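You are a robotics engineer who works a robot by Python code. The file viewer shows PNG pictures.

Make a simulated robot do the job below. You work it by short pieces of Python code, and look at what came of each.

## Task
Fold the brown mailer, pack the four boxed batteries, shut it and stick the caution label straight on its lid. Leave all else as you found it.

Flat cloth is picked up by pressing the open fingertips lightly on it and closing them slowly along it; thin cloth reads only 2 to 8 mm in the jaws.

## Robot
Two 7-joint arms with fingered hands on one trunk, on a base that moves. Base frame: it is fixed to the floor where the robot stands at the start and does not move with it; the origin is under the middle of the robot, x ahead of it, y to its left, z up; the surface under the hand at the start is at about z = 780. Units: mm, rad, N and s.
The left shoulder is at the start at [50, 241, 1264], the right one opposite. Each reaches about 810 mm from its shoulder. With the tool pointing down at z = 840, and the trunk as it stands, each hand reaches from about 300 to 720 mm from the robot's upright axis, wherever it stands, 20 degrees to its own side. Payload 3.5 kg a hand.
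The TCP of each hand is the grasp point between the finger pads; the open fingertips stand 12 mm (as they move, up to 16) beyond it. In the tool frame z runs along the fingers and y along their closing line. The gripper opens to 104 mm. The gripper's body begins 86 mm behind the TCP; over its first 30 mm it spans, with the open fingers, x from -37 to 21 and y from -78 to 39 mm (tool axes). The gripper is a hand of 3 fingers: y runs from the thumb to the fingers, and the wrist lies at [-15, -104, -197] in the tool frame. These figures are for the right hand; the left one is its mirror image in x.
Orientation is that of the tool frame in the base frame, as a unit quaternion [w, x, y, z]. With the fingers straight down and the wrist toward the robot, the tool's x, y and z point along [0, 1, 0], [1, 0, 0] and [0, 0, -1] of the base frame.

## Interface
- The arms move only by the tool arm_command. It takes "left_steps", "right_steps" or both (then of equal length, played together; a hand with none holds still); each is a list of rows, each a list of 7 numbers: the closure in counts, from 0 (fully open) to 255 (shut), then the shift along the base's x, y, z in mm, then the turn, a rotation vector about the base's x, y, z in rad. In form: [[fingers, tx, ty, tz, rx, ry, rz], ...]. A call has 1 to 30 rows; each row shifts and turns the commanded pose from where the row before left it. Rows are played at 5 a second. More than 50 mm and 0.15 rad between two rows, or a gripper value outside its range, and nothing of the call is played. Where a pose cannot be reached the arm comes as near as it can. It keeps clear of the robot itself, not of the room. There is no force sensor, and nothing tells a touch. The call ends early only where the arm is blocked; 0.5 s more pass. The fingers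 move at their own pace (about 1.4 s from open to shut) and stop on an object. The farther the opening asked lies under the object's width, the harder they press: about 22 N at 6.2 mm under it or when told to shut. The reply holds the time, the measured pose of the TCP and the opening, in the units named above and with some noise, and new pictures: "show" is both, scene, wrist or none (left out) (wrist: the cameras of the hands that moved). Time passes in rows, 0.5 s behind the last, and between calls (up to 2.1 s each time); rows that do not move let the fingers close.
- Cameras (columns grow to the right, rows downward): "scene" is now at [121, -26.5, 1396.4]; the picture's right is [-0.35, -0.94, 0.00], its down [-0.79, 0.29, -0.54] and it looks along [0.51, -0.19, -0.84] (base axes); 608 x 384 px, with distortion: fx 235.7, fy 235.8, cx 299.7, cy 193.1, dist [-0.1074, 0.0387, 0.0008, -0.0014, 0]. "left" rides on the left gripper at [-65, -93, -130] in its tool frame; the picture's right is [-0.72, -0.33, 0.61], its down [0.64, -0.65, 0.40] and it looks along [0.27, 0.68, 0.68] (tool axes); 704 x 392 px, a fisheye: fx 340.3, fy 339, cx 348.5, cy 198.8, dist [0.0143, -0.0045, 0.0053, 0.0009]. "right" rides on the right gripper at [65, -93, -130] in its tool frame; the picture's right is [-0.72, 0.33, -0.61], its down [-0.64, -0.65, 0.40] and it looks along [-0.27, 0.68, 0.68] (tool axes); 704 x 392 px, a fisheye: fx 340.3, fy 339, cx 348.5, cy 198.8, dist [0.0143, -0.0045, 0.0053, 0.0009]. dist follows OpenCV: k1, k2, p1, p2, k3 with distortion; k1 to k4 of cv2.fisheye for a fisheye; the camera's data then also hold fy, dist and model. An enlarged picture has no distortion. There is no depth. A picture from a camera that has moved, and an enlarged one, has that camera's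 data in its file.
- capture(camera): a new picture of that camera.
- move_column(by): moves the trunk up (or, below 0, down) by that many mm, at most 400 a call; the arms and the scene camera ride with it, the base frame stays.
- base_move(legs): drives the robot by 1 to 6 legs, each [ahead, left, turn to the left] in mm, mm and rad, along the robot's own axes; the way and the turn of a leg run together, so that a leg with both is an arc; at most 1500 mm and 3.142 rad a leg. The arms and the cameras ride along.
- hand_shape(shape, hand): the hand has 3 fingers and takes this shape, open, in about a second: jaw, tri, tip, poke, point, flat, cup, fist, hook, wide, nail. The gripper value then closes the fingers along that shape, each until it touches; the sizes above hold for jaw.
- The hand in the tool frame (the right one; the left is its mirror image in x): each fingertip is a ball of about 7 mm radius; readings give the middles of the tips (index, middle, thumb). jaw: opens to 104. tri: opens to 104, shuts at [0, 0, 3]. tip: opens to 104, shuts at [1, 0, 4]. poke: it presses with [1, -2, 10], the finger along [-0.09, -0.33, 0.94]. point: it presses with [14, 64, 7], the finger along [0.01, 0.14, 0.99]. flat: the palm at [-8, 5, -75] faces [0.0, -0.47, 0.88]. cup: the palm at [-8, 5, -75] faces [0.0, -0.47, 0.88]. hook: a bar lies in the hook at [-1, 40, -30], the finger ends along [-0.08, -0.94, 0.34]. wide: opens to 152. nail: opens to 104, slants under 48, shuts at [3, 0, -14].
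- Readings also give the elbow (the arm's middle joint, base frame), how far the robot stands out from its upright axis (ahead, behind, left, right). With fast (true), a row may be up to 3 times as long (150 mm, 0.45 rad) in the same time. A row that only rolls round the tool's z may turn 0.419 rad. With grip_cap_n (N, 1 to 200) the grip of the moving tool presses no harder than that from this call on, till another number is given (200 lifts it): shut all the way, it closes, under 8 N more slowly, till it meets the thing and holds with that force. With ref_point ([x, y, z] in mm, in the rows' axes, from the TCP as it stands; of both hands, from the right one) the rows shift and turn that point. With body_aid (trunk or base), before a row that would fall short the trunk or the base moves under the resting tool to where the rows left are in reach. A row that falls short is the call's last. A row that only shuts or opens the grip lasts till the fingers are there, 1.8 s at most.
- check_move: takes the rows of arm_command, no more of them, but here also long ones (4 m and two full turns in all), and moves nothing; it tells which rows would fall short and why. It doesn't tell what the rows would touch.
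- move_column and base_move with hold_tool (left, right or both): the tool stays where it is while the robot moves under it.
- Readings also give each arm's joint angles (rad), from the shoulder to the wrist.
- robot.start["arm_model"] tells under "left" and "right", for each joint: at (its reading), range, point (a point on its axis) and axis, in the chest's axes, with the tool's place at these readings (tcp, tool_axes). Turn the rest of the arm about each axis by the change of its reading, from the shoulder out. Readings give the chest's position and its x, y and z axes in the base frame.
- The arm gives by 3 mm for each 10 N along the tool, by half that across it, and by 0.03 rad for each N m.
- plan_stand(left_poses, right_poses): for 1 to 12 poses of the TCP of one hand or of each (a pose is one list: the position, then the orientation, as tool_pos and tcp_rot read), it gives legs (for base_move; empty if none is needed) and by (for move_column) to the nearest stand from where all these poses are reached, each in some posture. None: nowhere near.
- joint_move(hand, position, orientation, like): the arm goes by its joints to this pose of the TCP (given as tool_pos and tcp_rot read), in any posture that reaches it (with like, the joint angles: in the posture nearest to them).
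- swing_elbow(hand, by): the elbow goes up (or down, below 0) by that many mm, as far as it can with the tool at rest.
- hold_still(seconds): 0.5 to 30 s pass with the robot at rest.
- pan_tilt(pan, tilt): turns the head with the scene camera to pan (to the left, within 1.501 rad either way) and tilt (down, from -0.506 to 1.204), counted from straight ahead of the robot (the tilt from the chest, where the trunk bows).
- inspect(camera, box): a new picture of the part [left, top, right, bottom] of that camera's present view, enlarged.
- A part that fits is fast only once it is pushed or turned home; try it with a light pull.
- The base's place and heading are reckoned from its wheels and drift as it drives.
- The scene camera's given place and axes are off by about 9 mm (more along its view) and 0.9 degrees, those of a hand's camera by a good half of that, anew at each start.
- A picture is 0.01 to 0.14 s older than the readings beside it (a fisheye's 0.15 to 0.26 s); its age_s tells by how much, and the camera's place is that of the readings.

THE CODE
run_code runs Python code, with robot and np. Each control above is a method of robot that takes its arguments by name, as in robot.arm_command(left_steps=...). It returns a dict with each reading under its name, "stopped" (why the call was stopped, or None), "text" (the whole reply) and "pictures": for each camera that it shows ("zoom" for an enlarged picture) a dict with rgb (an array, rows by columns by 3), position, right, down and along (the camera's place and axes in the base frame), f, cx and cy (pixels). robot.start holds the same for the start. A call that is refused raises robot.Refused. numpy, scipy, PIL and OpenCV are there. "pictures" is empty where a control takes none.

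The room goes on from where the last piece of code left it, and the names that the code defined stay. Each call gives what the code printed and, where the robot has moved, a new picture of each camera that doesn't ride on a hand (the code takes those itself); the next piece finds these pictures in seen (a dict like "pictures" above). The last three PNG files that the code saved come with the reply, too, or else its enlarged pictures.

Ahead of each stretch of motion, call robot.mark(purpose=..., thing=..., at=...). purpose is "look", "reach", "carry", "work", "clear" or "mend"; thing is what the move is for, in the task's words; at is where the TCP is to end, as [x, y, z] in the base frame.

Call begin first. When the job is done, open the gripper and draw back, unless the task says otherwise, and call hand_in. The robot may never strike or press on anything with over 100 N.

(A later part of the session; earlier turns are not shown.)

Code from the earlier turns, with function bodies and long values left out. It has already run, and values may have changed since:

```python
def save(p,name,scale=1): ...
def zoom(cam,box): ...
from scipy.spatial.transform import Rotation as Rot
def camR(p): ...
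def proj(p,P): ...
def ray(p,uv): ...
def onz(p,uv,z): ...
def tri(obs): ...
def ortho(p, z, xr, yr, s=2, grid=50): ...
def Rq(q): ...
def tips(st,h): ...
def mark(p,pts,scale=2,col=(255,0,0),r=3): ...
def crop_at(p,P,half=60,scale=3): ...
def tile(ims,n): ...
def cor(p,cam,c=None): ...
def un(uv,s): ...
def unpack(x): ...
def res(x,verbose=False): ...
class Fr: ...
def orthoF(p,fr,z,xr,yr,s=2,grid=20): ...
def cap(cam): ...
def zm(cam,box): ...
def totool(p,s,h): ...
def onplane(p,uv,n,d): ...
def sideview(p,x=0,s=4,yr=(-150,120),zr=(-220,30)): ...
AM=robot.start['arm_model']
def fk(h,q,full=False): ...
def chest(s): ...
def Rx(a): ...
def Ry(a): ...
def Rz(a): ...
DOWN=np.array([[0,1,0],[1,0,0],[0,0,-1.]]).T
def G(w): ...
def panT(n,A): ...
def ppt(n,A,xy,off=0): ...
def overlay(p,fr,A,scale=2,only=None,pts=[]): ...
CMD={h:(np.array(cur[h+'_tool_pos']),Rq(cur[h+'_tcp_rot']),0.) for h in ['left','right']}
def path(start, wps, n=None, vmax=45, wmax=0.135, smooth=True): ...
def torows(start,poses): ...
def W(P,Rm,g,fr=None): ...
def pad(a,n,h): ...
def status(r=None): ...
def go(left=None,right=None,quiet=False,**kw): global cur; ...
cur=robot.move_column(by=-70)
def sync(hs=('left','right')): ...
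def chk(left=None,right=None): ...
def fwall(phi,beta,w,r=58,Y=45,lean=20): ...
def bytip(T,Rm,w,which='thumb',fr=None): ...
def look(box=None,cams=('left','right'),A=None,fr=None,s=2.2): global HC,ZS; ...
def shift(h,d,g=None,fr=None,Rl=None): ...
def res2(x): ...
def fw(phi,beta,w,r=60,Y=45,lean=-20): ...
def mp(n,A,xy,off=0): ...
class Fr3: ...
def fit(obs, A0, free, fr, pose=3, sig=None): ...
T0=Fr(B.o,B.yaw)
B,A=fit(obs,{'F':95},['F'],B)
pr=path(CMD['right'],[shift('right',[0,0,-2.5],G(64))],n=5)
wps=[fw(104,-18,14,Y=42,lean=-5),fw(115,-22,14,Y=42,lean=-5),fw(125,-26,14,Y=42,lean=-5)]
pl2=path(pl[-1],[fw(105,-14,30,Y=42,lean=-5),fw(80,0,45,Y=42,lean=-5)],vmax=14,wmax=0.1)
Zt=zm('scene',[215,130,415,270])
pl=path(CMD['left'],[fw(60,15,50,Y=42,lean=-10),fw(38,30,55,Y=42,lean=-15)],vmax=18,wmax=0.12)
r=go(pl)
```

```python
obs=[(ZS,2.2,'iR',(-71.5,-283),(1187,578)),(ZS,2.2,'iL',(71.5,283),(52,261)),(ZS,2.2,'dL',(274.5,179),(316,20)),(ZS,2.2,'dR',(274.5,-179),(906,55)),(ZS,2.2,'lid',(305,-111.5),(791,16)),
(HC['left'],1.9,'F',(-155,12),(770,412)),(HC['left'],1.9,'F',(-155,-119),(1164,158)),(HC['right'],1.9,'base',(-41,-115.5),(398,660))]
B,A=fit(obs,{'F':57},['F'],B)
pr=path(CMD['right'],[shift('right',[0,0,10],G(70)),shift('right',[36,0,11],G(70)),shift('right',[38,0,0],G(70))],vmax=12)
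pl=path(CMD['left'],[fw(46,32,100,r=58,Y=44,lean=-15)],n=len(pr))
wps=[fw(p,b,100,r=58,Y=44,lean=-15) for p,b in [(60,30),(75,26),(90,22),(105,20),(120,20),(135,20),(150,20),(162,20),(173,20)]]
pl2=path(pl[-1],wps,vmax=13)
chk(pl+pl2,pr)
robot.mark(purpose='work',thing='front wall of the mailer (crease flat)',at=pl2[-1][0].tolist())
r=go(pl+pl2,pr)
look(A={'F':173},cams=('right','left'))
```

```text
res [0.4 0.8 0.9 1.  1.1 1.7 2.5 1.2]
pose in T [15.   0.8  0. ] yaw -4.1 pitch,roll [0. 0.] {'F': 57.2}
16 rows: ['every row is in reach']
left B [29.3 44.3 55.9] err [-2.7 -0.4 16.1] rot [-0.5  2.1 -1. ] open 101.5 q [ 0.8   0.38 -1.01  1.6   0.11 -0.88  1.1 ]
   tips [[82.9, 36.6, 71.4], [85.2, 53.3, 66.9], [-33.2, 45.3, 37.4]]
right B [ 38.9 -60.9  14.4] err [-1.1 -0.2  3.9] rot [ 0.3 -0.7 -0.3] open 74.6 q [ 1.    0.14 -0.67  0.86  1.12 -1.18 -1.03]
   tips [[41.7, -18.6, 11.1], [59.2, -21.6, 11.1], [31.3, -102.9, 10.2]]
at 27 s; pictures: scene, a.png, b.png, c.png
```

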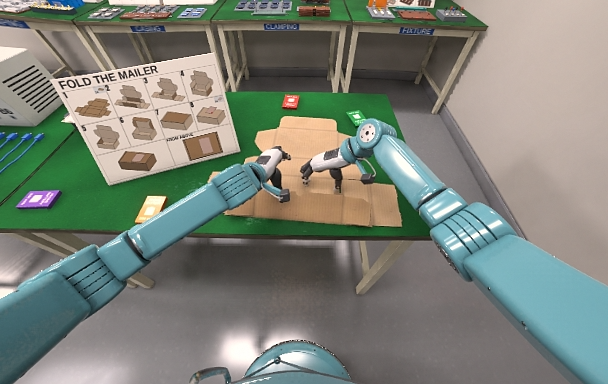

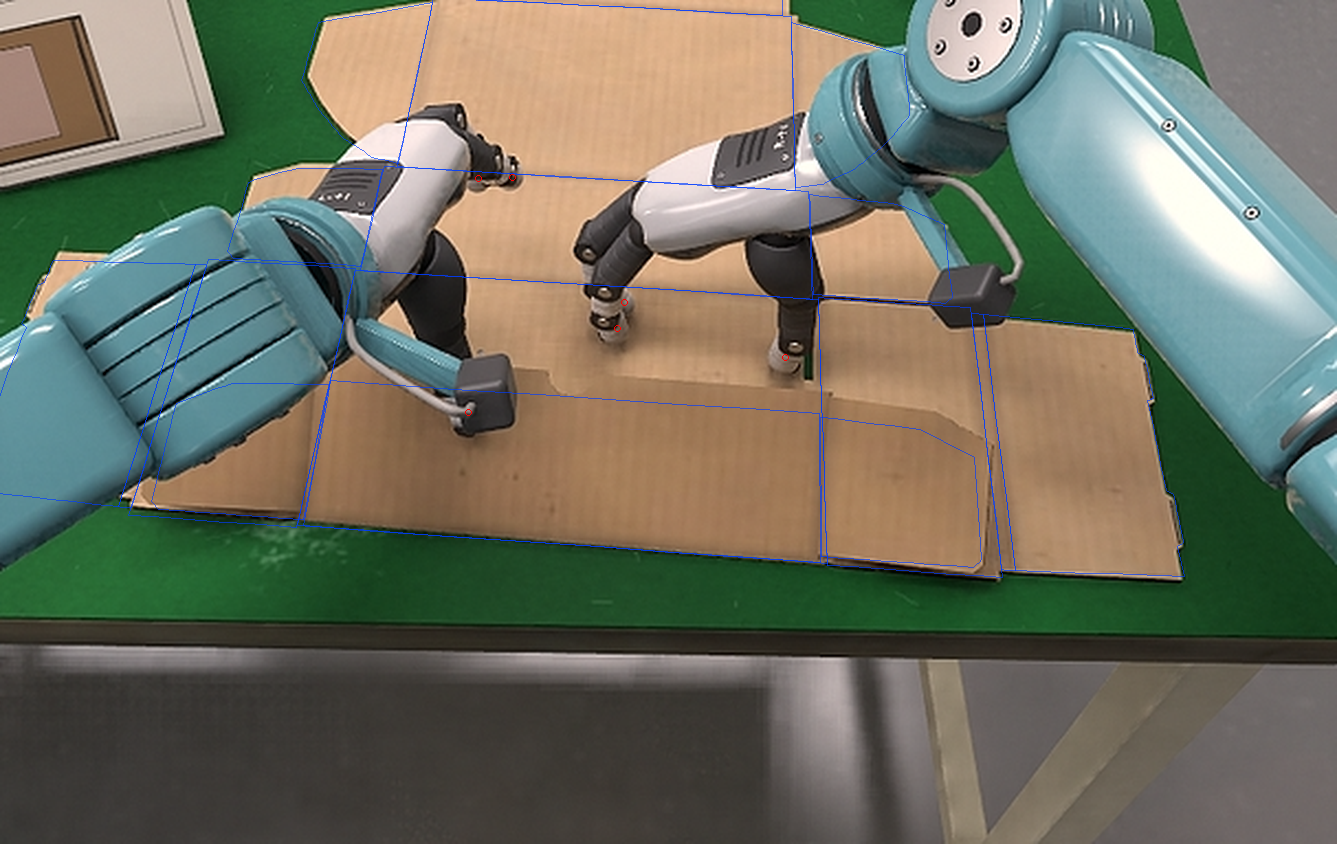

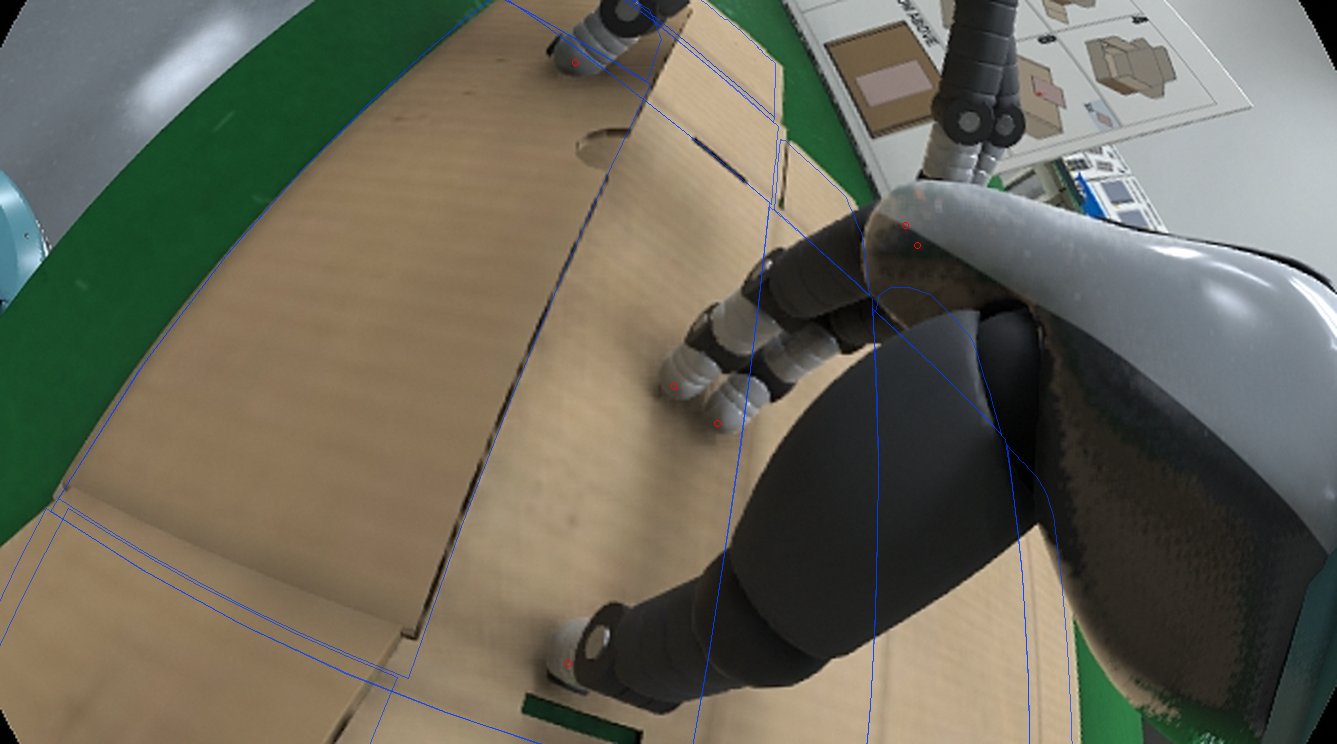

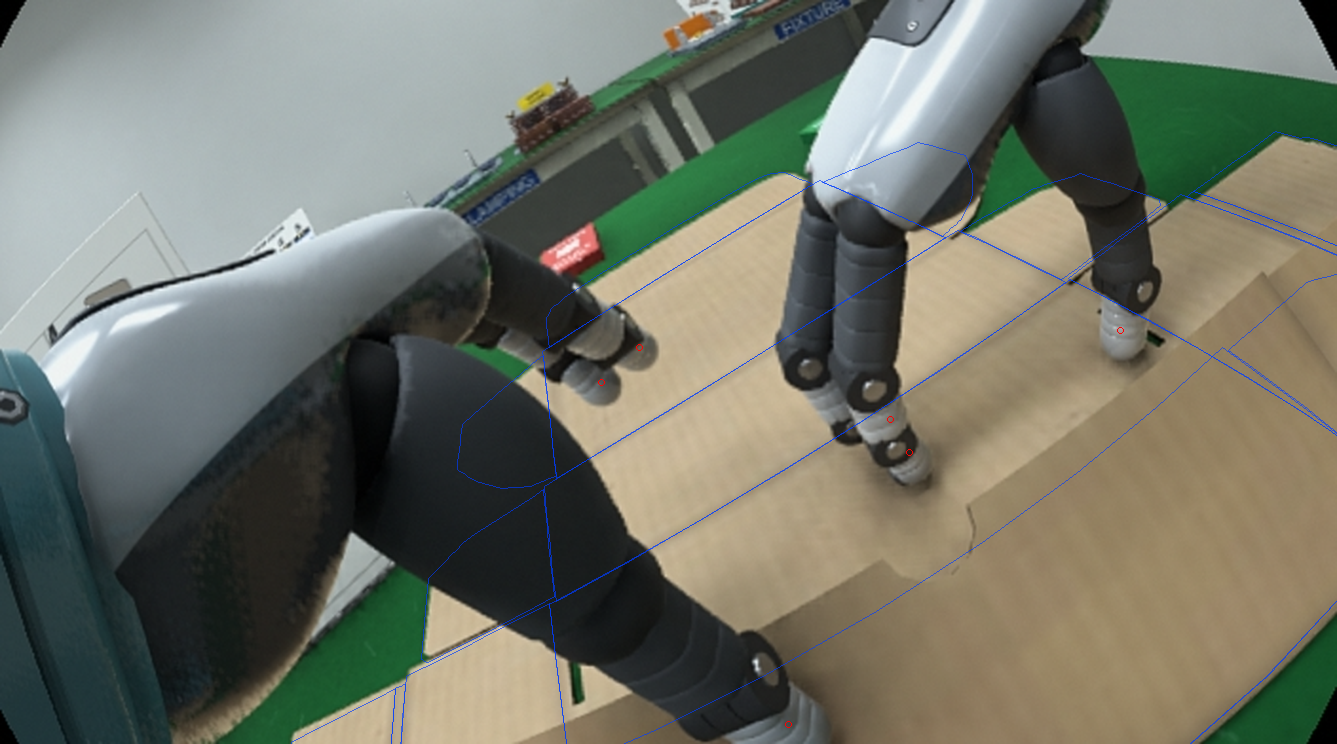

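```python
wps=[fw(p,b,w,r=58,Y=44,lean=-15) for p,b,w in [(150,20,100),(130,20,100),(110,20,100),(90,20,90),(72,20,75),(56,20,60)]]
pl=path(CMD['left'],wps,vmax=20)
robot.mark(purpose='work',thing='front wall of the mailer (let it spring back)',at=pl[-1][0].tolist())
r=go(pl)
look(A={'F':80},cams=('right','left'))
```

```text
left B [-81.4  45.7  61.2] err [1.7 1.  1.2] rot [-0.1 -0.1 -0.1] open 71.8 q [ 0.52  0.51 -1.01  2.05 -0.17 -1.08  1.22]
   tips [[-41.7, 38.5, 72.4], [-39.5, 55.1, 69.4], [-119.2, 44.9, 44.0]]
right B [ 39.3 -60.9  13.9] err [-0.7 -0.2  3.4] rot [ 0.4 -0.2 -0.2] open 63.7 q [ 1.    0.14 -0.67  0.87  1.12 -1.19 -1.02]
   tips [[40.9, -21.9, 9.9], [58.5, -23.6, 11.6], [31.5, -99.3, 11.0]]
at 29 s; pictures: scene, a.png, b.png, c.png
```

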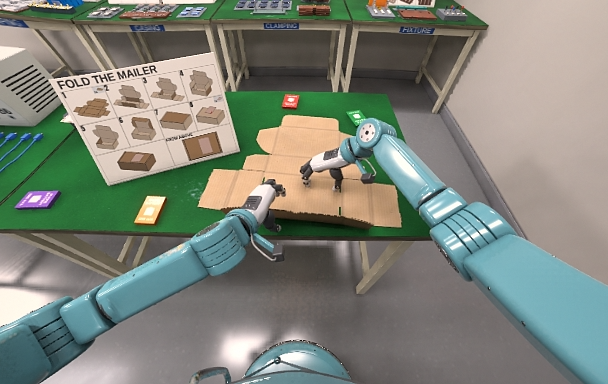

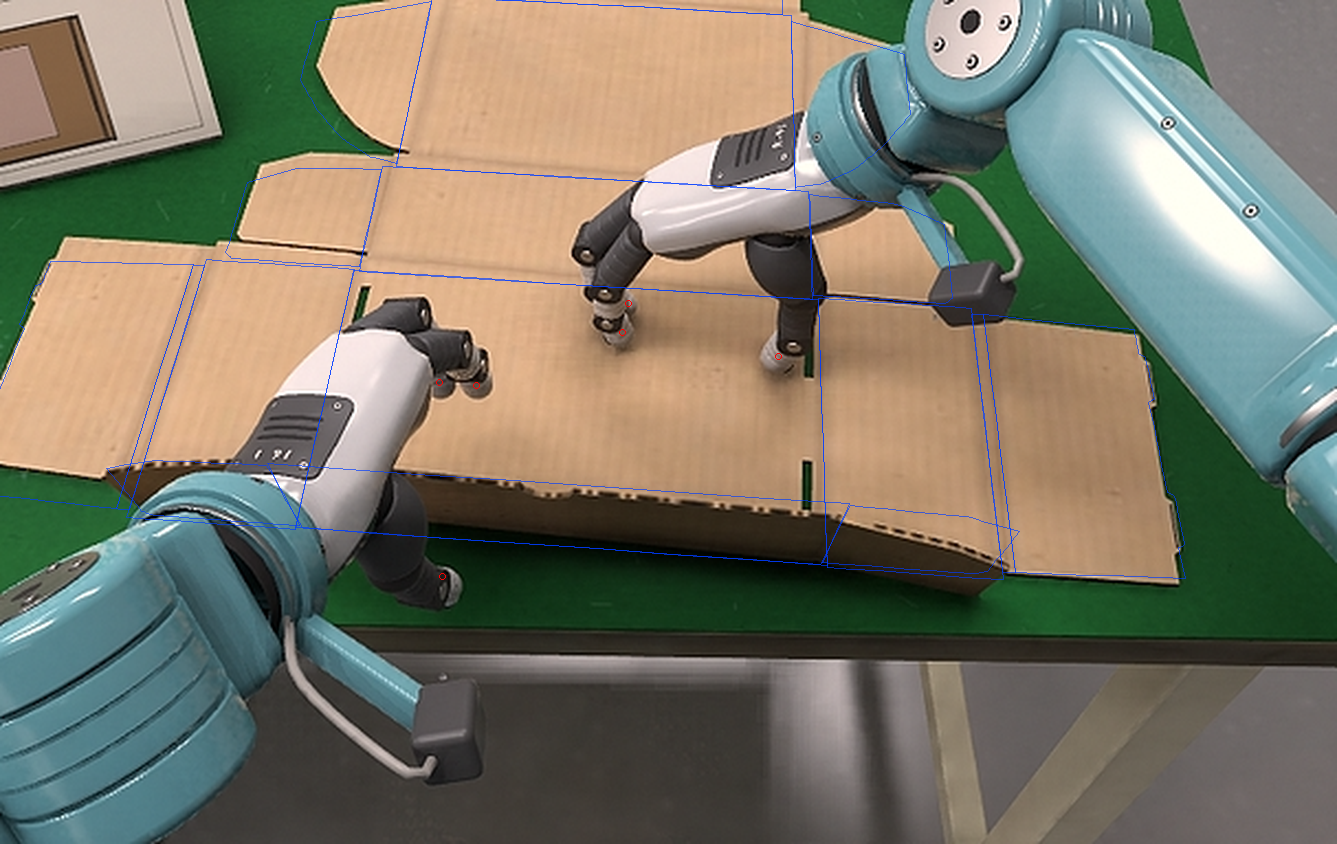

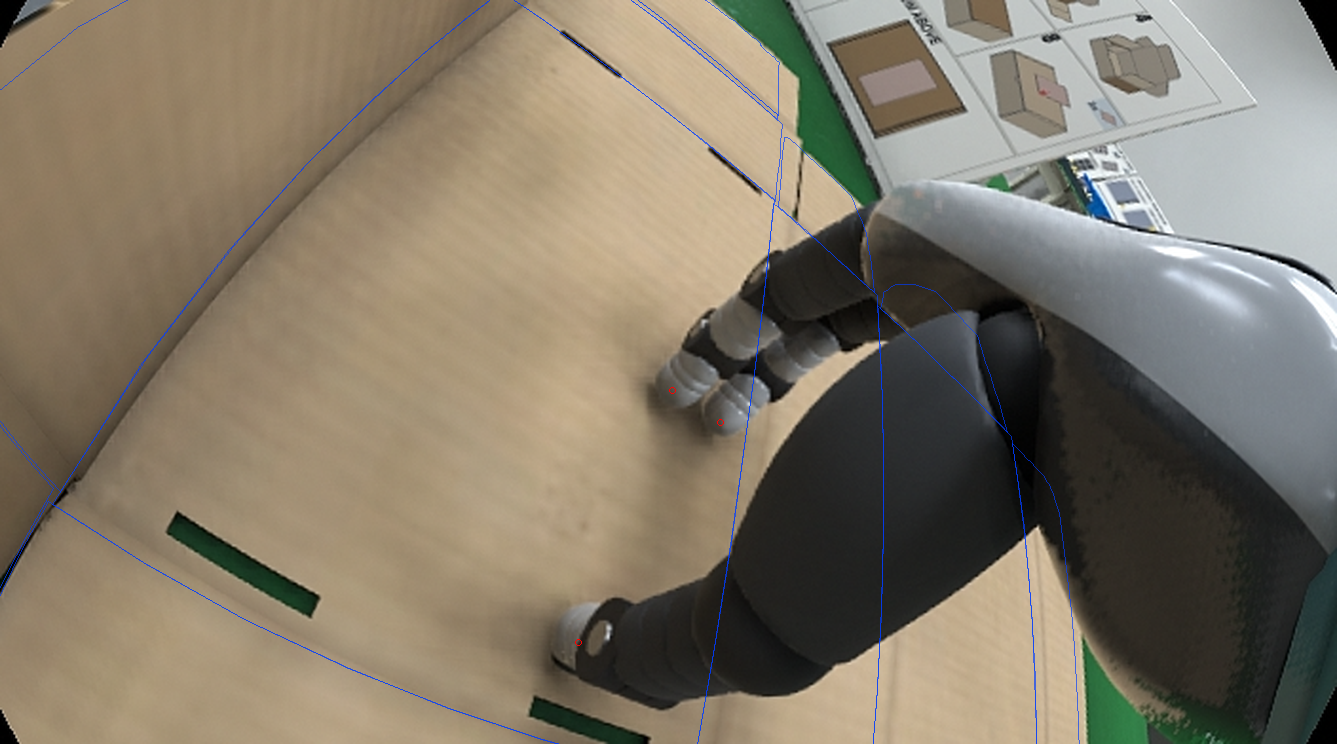

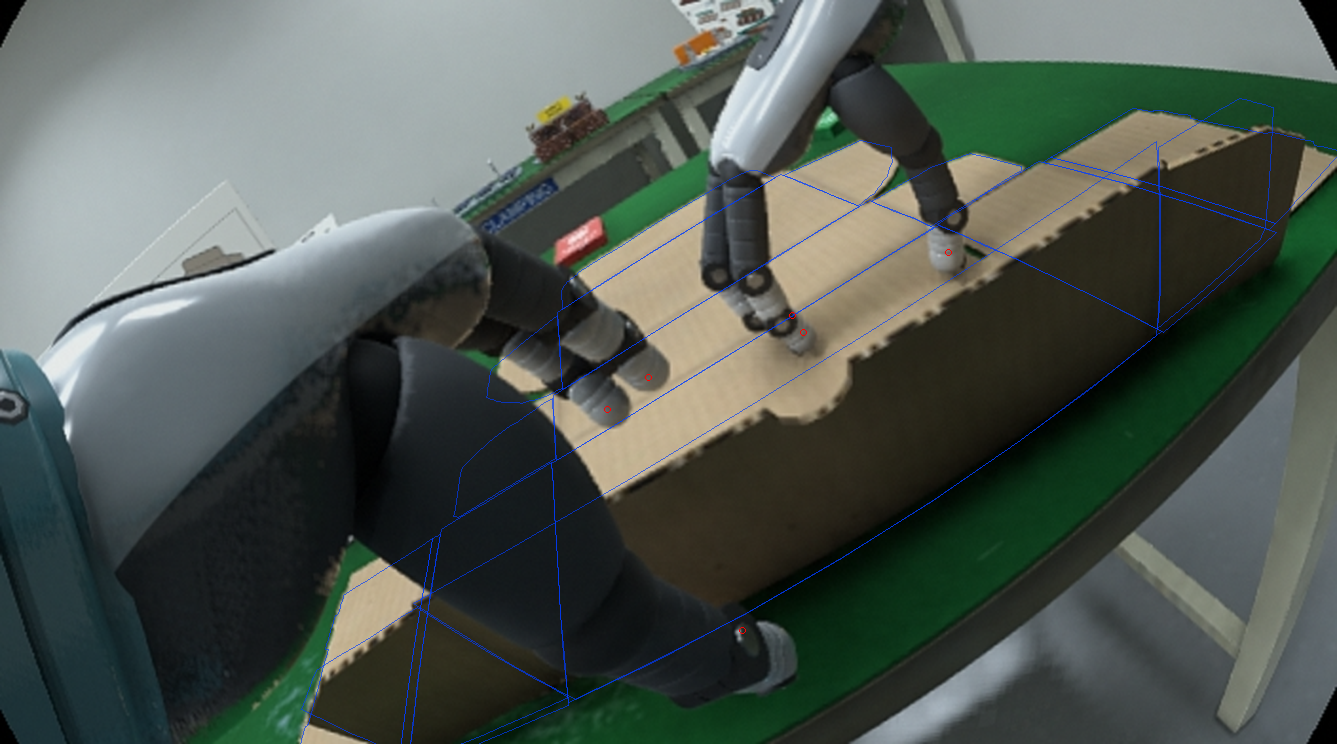

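```python
obs=[(ZS,2.2,'iR',(-71.5,-283),(1179,583)),(ZS,2.2,'iR',(71.5,-283),(1137,334)),(ZS,2.2,'iL',(71.5,283),(66,238)),(ZS,2.2,'dL',(274.5,179),(334,9)),(ZS,2.2,'lid',(305,-111.5),(810,14)),
(HC['left'],1.9,'F',(-155,12),(768,408)),(HC['left'],1.9,'F',(-155,-119),(1163,163)),(ZS,2.2,'F',(-155,-119),(845,517)),(HC['right'],1.9,'base',(-41,-115.5),(244,565)),(ZS,2.2,'eFR',(-137,-192),(1008,567)),(ZS,2.2,'eFL',(-137,192),(106,471))]
B,A=fit(obs,{'F':75},['F','eFR','eFL'],B)
def zat(cam,P,half,ref=None):
    ref=ref or (cap(cam)); u,v=proj(ref,P)[0]; H,Wd=ref['rgb'].shape[:2]
    hw=half*Wd/H
    u=np.clip(u,hw,Wd-hw);v=np.clip(v,half,H-half)
    return zm(cam,[u-hw,v-half,u+hw,v+half])
z1=zat('scene',B.w([-85,-160,20]),30); save(overlay(z1,B,A,2),'a.png')
z2=zat('left',B.w([-85,-160,20]),60); save(z2,'b.png',1.7)
```

```text
res [0.4 1.1 0.8 1.  1.6 1.3 2.  2.  1.5 1.  2.1]
pose in T [22.   0.5  0. ] yaw -6.1 pitch,roll [0. 0.] {'F': 73.7, 'eFR': -7.3, 'eFL': -5.5}
at 30 s; pictures: a.png, b.png
```

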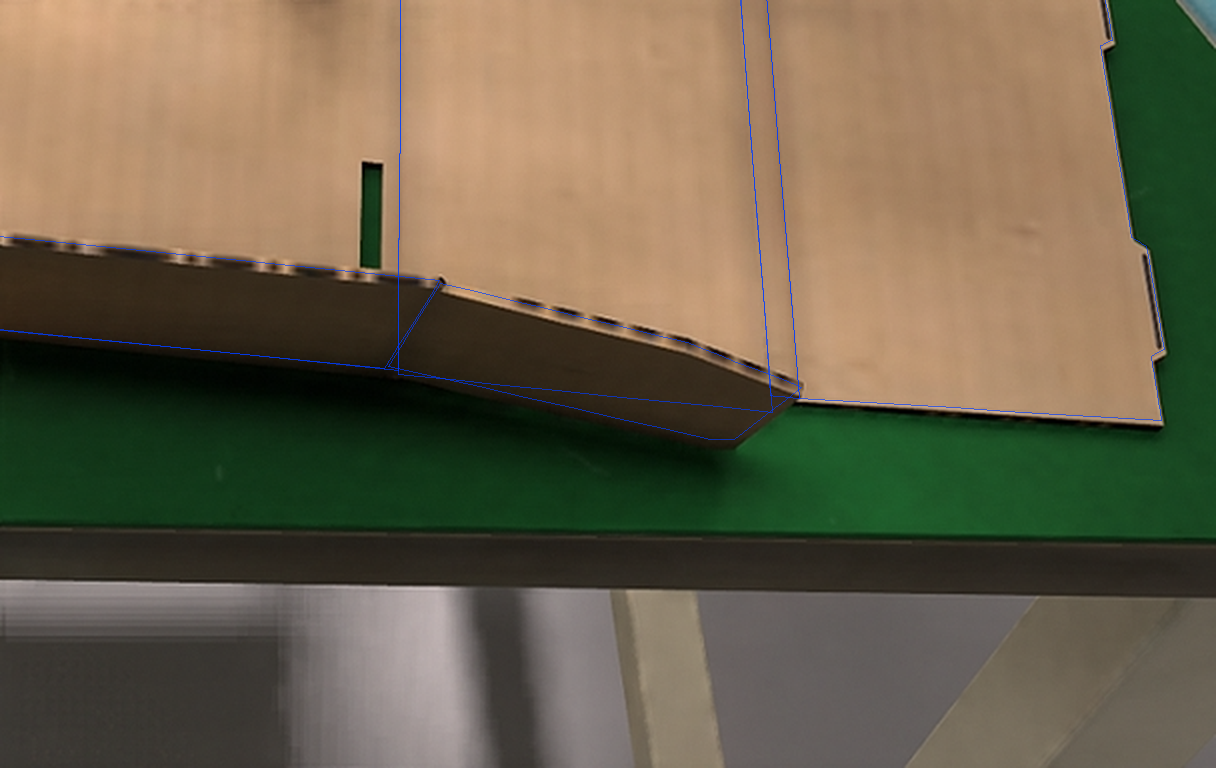

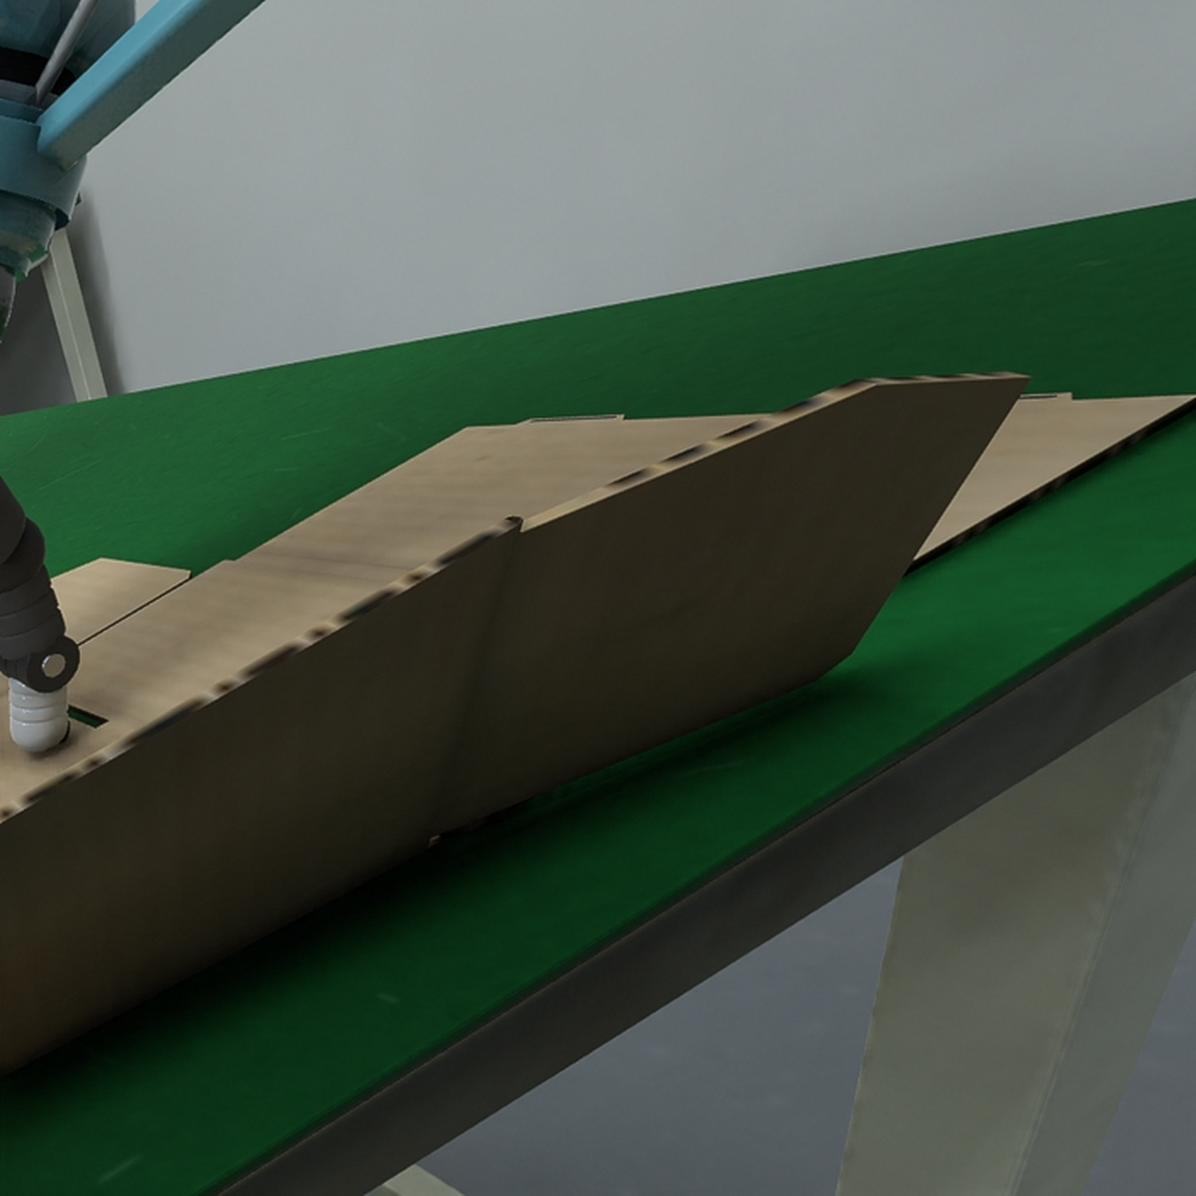

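```python
Zw=zm('scene',[230,80,450,250])
save(orthoF(cor(robot.capture(camera='scene')['pictures']['scene'],'scene'),T0,0,(-200,620),(-450,760),1.1,50),'a.png')
Zg2=zm('scene',[335,100,385,135]); save(orthoF(Zg2,T0,0,(300,480),(-320,-140),4,20),'b.png')
Ze2=zm('scene',[340,170,450,250]); save(orthoF(Ze2,T0,0,(-140,100),(-420,-120),3,20),'c.png')
def ik(h,P,Rt,q0,ch=None,iters=60):
    c0,Rc=ch or chest(cur); Pc=Rc.T@(P-c0); Rr=Rc.T@Rt; q=np.array(q0,float); lim=np.array(AM[h]['range'])
    for i in range(iters):
        p,R_,pts,axs=fk(h,q,True)
        e=np.concatenate([(Pc-p)/200,Rot.from_matrix(Rr@R_.T).as_rotvec()])
        if np.linalg.norm(e)<1e-3: break
        J=np.vstack([np.cross(axs,p-pts).T/200,axs.T])
        dq=J.T@np.linalg.solve(J@J.T+1e-3*np.eye(6),e); dq*=min(1,0.4/np.abs(dq).max())
        q=np.clip(q+dq,lim[:,0],lim[:,1])
    return q,np.linalg.norm(e)
def sim(h,poses,q0=None,every=3,ch=None):
    q=np.array(q0 if q0 is not None else cur[h+'_joint angles']); c0,Rc=ch or chest(cur)
    for i,p in enumerate(poses):
        q,e=ik(h,p[0],p[1],q,ch)
        if i%every==0 or i==len(poses)-1 or e>0.01:
            pts=fk(h,q,True)[2]; print(i,q.round(2),'err %.3f'%e,'reach %.0f'%np.linalg.norm(pts[5]-pts[1]))
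    return q
def RF(s=None):
    s=s or cur; x,y,t=s['robot x, y, heading']; return Fr([x,y,0],t)
def virt(D,Y=0,dz=0): f=RF(); return Fr(f.w([D,Y,780+dz]),f.yaw)
PU=np.array([[1,0,0],[0,0,-1],[0,1,0.]]).T
BALLS=np.array([[6,8,4],[-11,8,4],[0,-9,3.]])
def kw(phi,p,Y=-104,r=60,yaw=0,gap=0,fr=None):
    Rm=Rz(yaw)@Rx(-p)@PU; a=np.radians(phi); d=np.array([np.cos(a),0,np.sin(a)]); n=np.array([np.sin(a),0,-np.cos(a)])
    b=BALLS@Rm.T; k=np.argmin(b@n)
    P=np.array([77.5,Y,1.2])+r*d+(9+gap)*n-b[k]*[1,0,1]
    return W(P,Rm,250,fr)
HS=np.array([[0,0,1],[1,0,0],[0,1,0.]]).T
for D in [420,380]:
    V=virt(D,30)
    app=[W([40,-200,160],Rx(35)@Rz(35)@DOWN,120,V),W([110,-270,90],Rz(-15)@Ry(35)@Rx(-15)@HS,230,V),W([140,-235,-5],Rx(5)@PU,250,V),kw(0,-8,Y=-200,gap=26,fr=V),kw(0,-8,gap=22,fr=V)]
    fold=[kw(a,p,fr=V) for a,p in [(0,-8),(20,-6),(45,0),(70,10),(90,20),(105,30),(120,38),(135,42),(148,45)]]
    pr=path(CMD['right'],app+fold); print(D);sim('right',pr,every=5); chk(right=pr)
```

```text
420
0 [ 0.89  0.27 -0.62  1.18  1.14 -1.24 -0.82] err 0.000 reach 514
5 [ 0.42  0.61 -0.2   1.97  1.31 -1.2  -0.16] err 0.000 reach 370
10 [ 0.27  0.6  -0.    1.92  1.37 -1.13  0.21] err 0.000 reach 381
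15 [ 0.28  0.55  0.04  1.69  1.37 -1.14  0.59] err 0.000 reach 428
20 [ 0.38  0.49  0.    1.46  1.34 -1.2   1.02] err 0.000 reach 471
25 [ 0.77  0.39 -0.17  0.73  1.38 -1.48  1.12] err 0.001 reach 562
27 [ 0.83  0.36 -0.27  0.56  1.45 -1.52  1.21] err 0.113 reach 573
28 [ 0.78  0.32 -0.34  0.56  1.53 -1.44  1.18] err 0.192 reach 573
29 [ 0.78  0.27 -0.44  0.56  1.6  -1.36  1.2 ] err 0.163 reach 573
30 [ 0.8   0.22 -0.56  0.56  1.68 -1.27  1.23] err 0.135 reach 573
31 [ 0.84  0.23 -0.67  0.56  1.78 -1.24  1.26] err 0.082 reach 573
35 [ 0.92  0.54 -0.92  1.42  1.41 -1.25  2.13] err 0.000 reach 478
39 [ 1.03  0.52 -1.17  1.72  1.07 -1.55  2.63] err 0.000 reach 421
40 rows: ['right hand would fall short: row 21, 22, 23, 24 (row 21: the arm is stretched; short by 20.0 mm and 0.105 rad; another posture of the arm reaches the last pose; with body_aid the robot looks for a place from which the rows are in reach)']
380
0 [ 0.86  0.29 -0.62  1.23  1.13 -1.25 -0.8 ] err 0.001 reach 507
5 [ 0.29  0.66 -0.15  2.11  1.3  -1.17 -0.12] err 0.000 reach 336
10 [ 0.11  0.63  0.07  2.07  1.38 -1.1   0.24] err 0.000 reach 347
15 [ 0.13  0.58  0.1   1.84  1.4  -1.11  0.63] err 0.000 reach 397
20 [ 0.22  0.53  0.04  1.63  1.36 -1.18  1.06] err 0.000 reach 440
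25 [ 0.56  0.46 -0.15  1.05  1.44 -1.47  1.25] err 0.000 reach 531
28 [ 0.92  0.26 -0.27  0.15  1.46 -1.48  0.91] err 0.070 reach 583
30 [ 0.78  0.15 -0.29  0.45  1.44 -1.35  1.13] err 0.000 reach 578
35 [ 0.61  0.39 -0.48  1.62  1.1  -1.54  2.13] err 0.000 reach 441
39 [ 0.66  0.38 -0.77  1.89  0.77 -1.86  2.51] err 0.000 reach 386
40 rows: ['right hand would fall short: row 22 (row 22: the arm is stretched; short by 21.0 mm and 0.017 rad; another posture of the arm reaches the last pose; with body_aid the robot looks for a place from which the rows are in reach)']
at 30 s; pictures: scene, a.png, b.png, c.png
```

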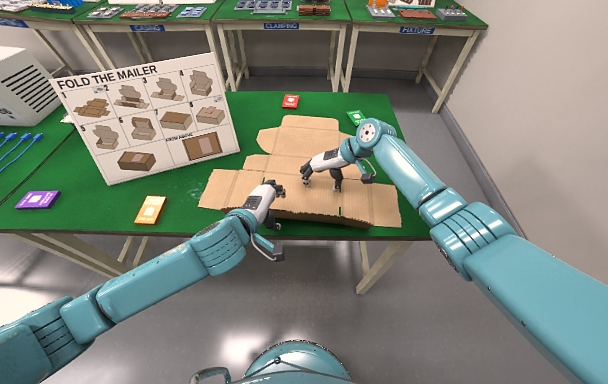

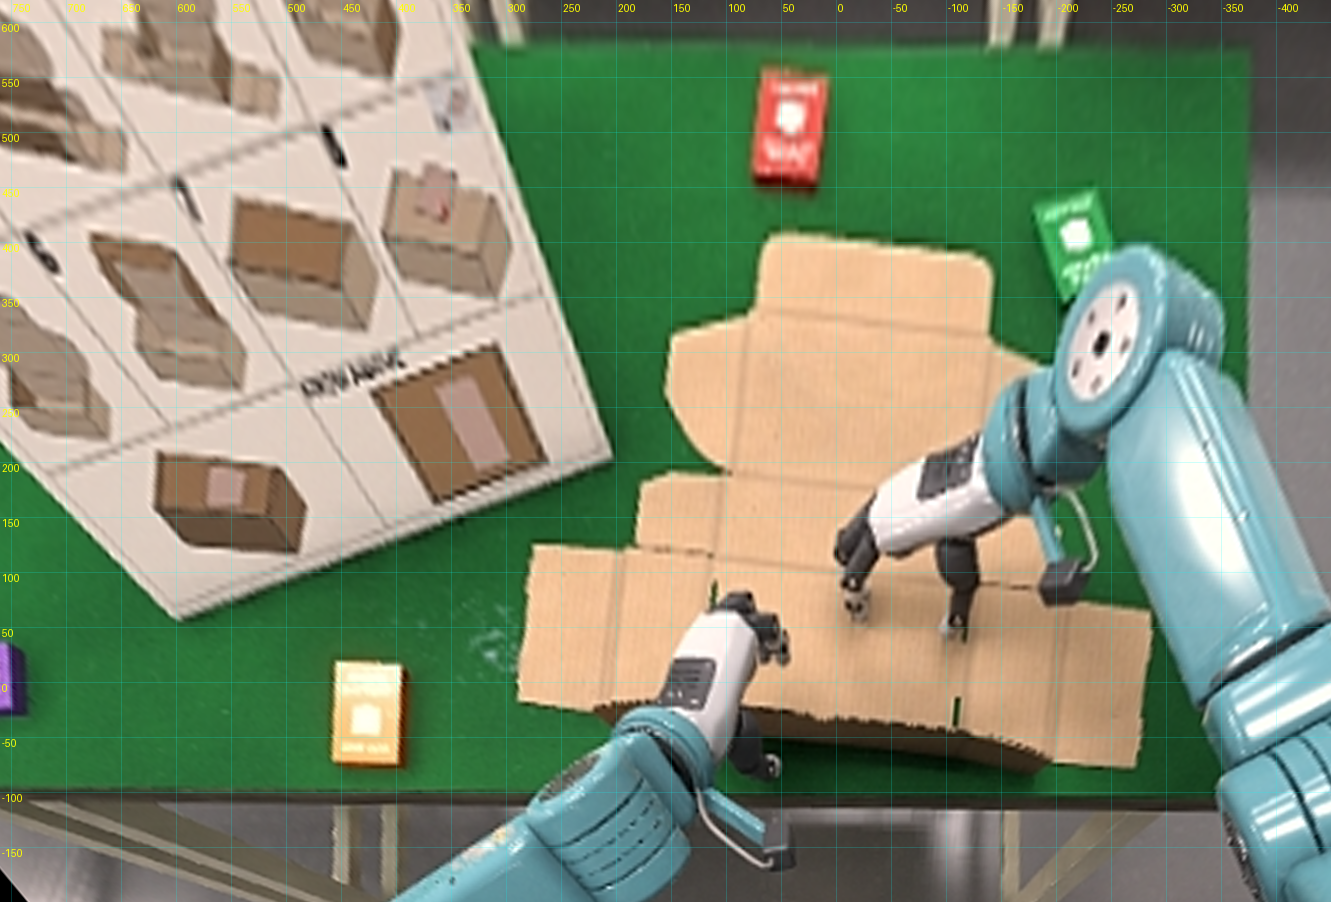

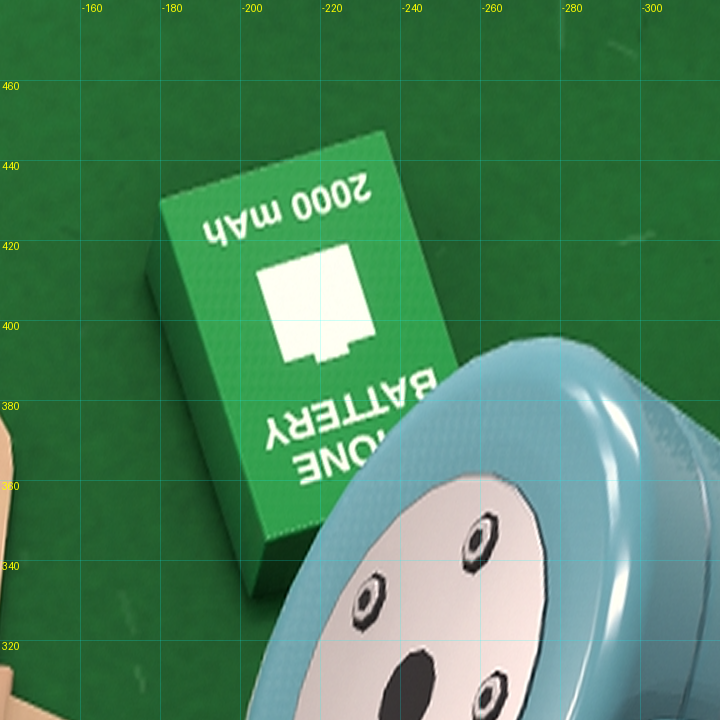

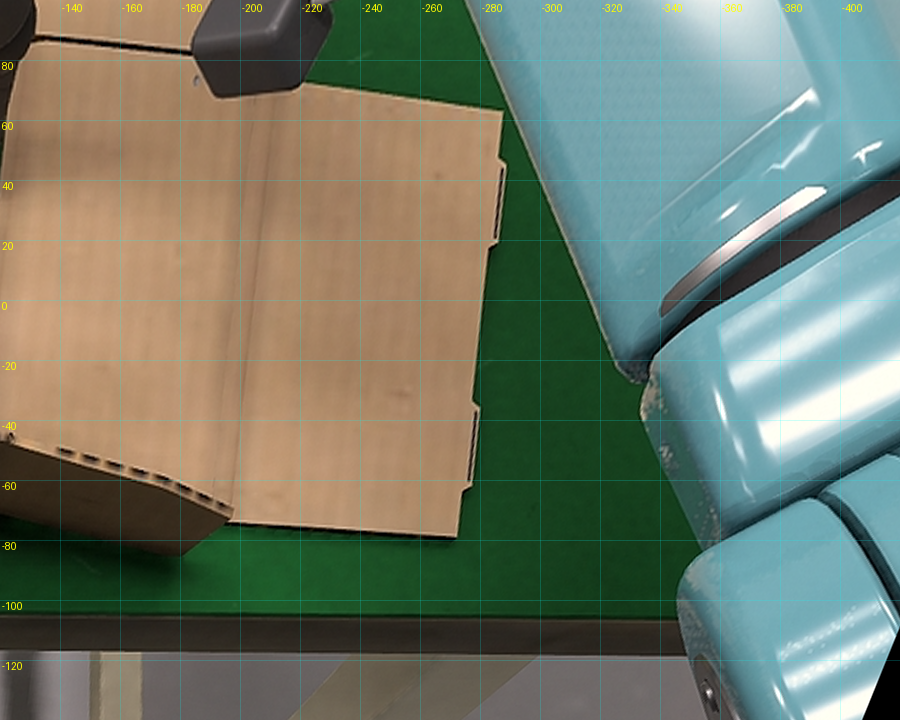

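```python
RHL=Rz(-75)@DOWN@Ry(25)
print(RHL.round(2))
for D,Yc in [(400,20),(410,40)]:
    V=virt(D,Yc)
    app=[W([40,-200,160],Rx(35)@Rz(35)@DOWN,120,V),W([100,-270,90],Rz(-15)@Ry(35)@Rx(-15)@HS,230,V),W([135,-235,5],Rz(-8)@PU,250,V),kw(0,0,Y=-195,gap=20,r=64,yaw=-6,fr=V),kw(0,0,gap=16,r=64,yaw=-6,fr=V)]
    fold=[kw(a,p,fr=V,yaw=y) for a,p,y in [(0,0,-6),(20,0,-5),(45,3,-3),(70,10,0),(90,20,0),(105,28,0),(120,33,0),(135,36,0),(148,38,0)]]
    print((V.R.T@app[-1][1]).round(2))
    pr=path(CMD['right'],app+fold); print(D); chk(right=pr)
    V1=virt(D+83,Yc+298)
    pl=path(CMD['left'],[W([-15,20,110],RHL,G(95),V1),W([-15,20,12],RHL,G(95),V1),W([-15,20,12],RHL,G(95),V)]);chk(pl);sim('left',pl,every=6)
```

```text
[[ 0.88  0.26  0.41]
 [ 0.23 -0.97  0.11]
 [ 0.42  0.   -0.91]]
[[ 0.99  0.    0.1 ]
 [-0.1   0.    0.99]
 [ 0.   -1.    0.  ]]
400
37 rows: ['every row is in reach']
30 rows: ['every row is in reach']
0 [ 0.54  0.65 -1.    2.12 -0.06 -1.03  1.15] err 0.000 reach 333
6 [ 0.82  1.29 -1.14  2.15  0.58 -0.47  0.55] err 0.000 reach 328
12 [ 1.13  1.44 -1.38  1.97  1.66 -0.45 -0.9 ] err 0.000 reach 369
18 [ 0.99  1.29 -1.45  1.75  1.78 -0.36 -1.35] err 0.000 reach 416
24 [ 0.94  1.18 -1.44  2.    0.86 -0.42 -0.41] err 0.000 reach 362
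29 [ 0.74  0.63 -1.35  2.14  0.25 -1.01  0.05] err 0.000 reach 330
[[ 0.99  0.    0.1 ]
 [-0.1   0.    0.99]
 [ 0.   -1.    0.  ]]
410
37 rows: ['every row is in reach']
30 rows: ['every row is in reach']
0 [ 0.55  0.65 -1.    2.12 -0.06 -1.02  1.15] err 0.000 reach 334
6 [ 0.86  1.31 -1.17  2.11  0.66 -0.42  0.48] err 0.000 reach 338
12 [ 1.14  1.44 -1.38  1.89  1.81 -0.47 -1.06] err 0.000 reach 386
18 [ 0.99  1.28 -1.43  1.67  1.95 -0.4  -1.54] err 0.000 reach 433
24 [ 1.04  1.21 -1.54  1.94  1.01 -0.36 -0.54] err 0.000 reach 375
29 [ 0.79  0.7  -1.38  2.13  0.3  -0.95  0.06] err 0.000 reach 331
at 30 s; pictures: scene
```

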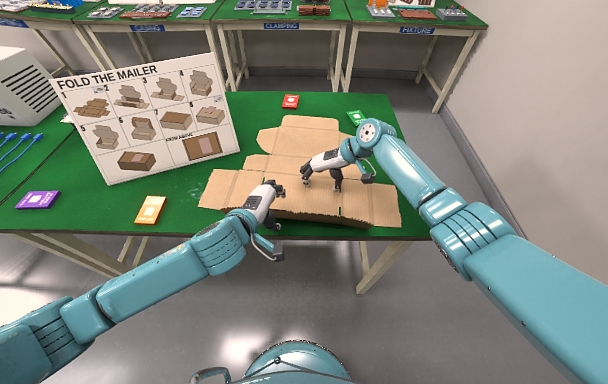

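```python
V=virt(410,40)
RDY=Rz(-15)@Ry(35)@Rx(-15)@HS
pr=path(CMD['right'],[shift('right',[-5,-25,70],G(50)),W([60,-215,130],Rx(35)@Rz(35)@DOWN,170,V),W([100,-270,100],RDY,240,V)])
wl=[W([-85,50,120],Ry(-12)@Rz(-12)@DOWN@Ry(-8),G(90)),W([-35,30,125],Rz(-55)@DOWN@Ry(18),G(95)),W([-15,20,75],RHL,G(95)),W([-15,20,32],RHL,G(95))]
pl=path(CMD['left'],wl)
chk(pl,pr)
robot.mark(purpose='reach',thing='base of the mailer (to slide it to the table corner)',at=pl[-1][0].tolist())
r=go(pl,pr)
f=RF(); goal=T0.w([-468,-338,0]); d=f.l(goal); print(T0.l(f.o),d)
look(A=A,cams=('left',))
```

```text
21 rows: ['every row is in reach']
left B [-13.4  21.4  31.1] err [ 1.6  1.4 -0.9] rot [ 0.1 -0.1 -0.1] open 96.5 q [ 1.11  0.42 -1.37  1.51  0.87 -0.73 -0.43]
   tips [[-3.4, -31.5, 24.9], [12.0, -27.5, 31.6], [-26.9, 74.8, 28.4]]
right B [ -27.3 -224.4   99.9] err [-1.2  0.7 -0.1] rot [0.1 0.2 0.1] open 6.9 q [ 0.22  0.48  0.07  1.69  1.3  -1.13  1.  ]
   tips [[-17.9, -221.4, 100.0], [-26.0, -224.2, 84.8], [-31.6, -222.2, 104.3]]
[-538.9057    7.2191 -780.    ] [  69.3515 -345.5347  780.    ]
at 34 s; pictures: scene, a.png, b.png
```

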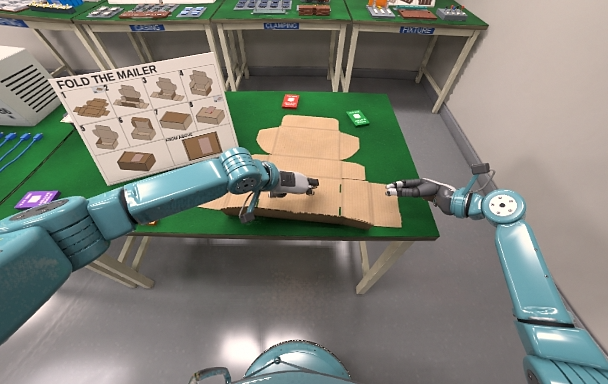

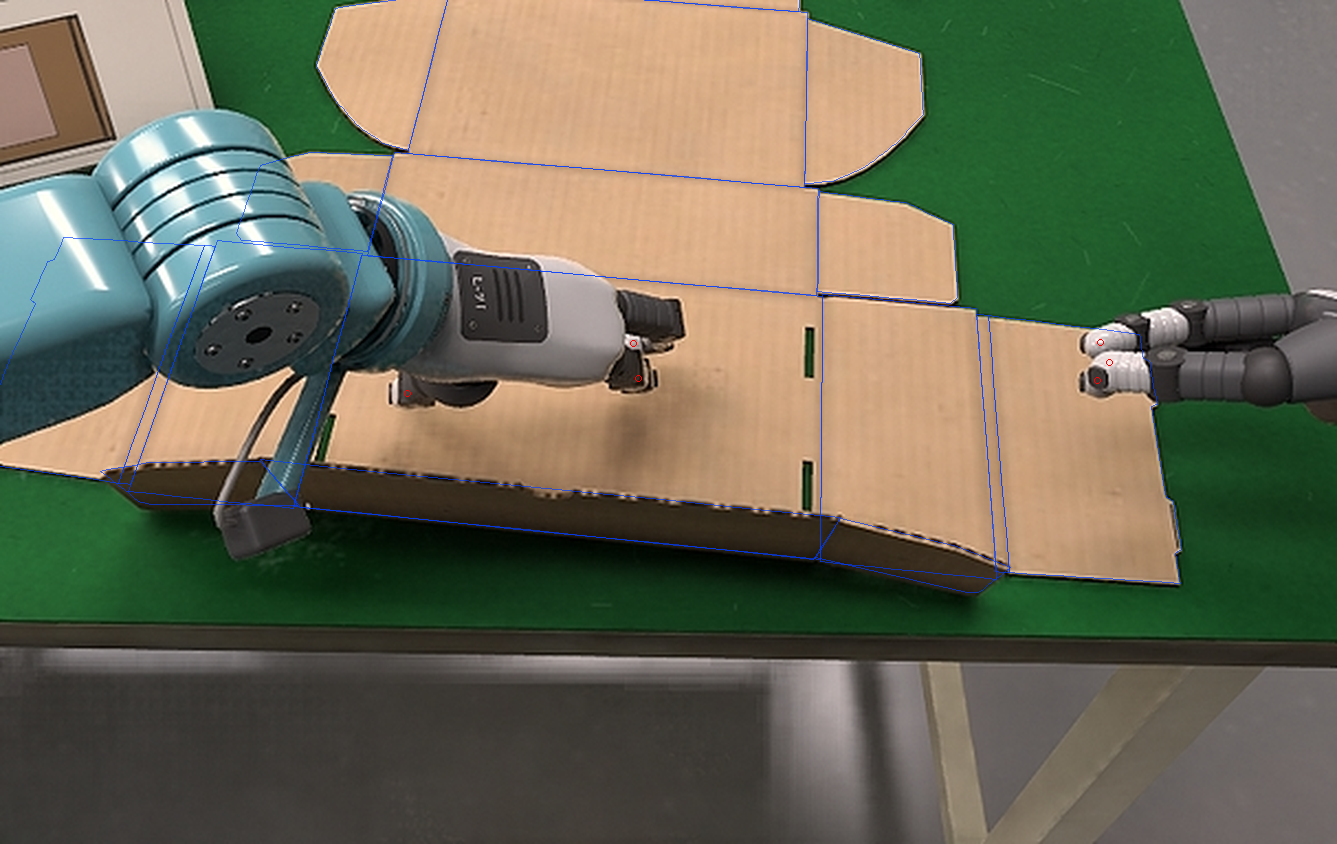

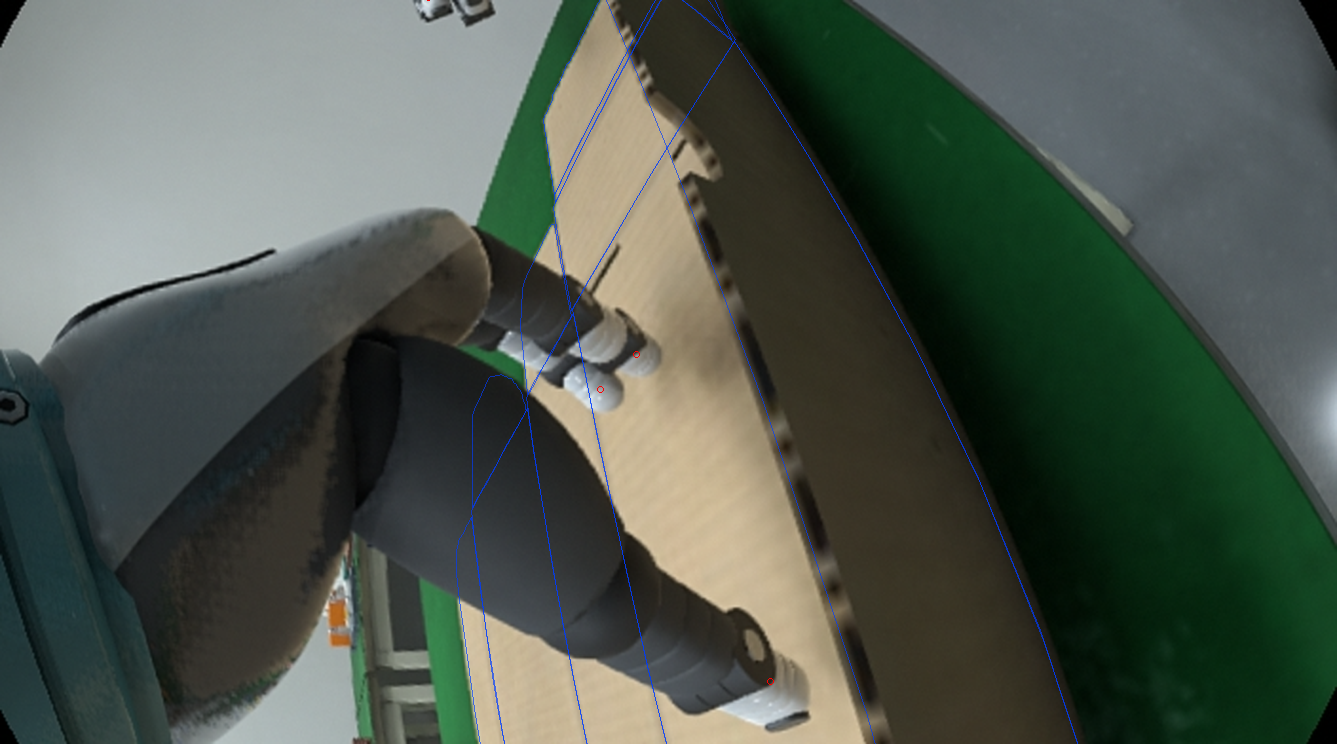

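```python
robot.mark(purpose='reach',thing='stand at the table corner for the back wall',at=CMD['left'][0].tolist())
cur=robot.base_move(legs=[[69,-345,-0.010]],hold_tool='left'); print(cur['stopped'],cur['robot x, y, heading'])
sync();status()
look(box=[90,110,380,300],A=A,cams=('left',))
Sx=cap('scene');save(orthoF(Sx,T0,0,(-200,620),(-650,560),1.1,50),'c.png')
```

```text
None [-210.1, -704.9, -0.221]
left B [-10.7  17.6  30.5] err [0. 0. 0.] rot [0. 0. 0.] open 96.5 q [ 0.9   1.29 -1.24  1.64  2.02 -0.57 -1.68]
   tips [[-0.6, -35.1, 24.3], [14.9, -31.2, 30.8], [-24.3, 71.0, 27.9]]
right B [  81.1 -569.2   98.3] err [0. 0. 0.] rot [0. 0. 0.] open 5.6 q [ 0.22  0.48  0.07  1.69  1.3  -1.13  1.  ]
   tips [[92.7, -565.1, 96.5], [83.1, -568.3, 82.6], [73.0, -564.3, 104.0]]
at 42 s; pictures: scene, a.png, b.png, c.png
```

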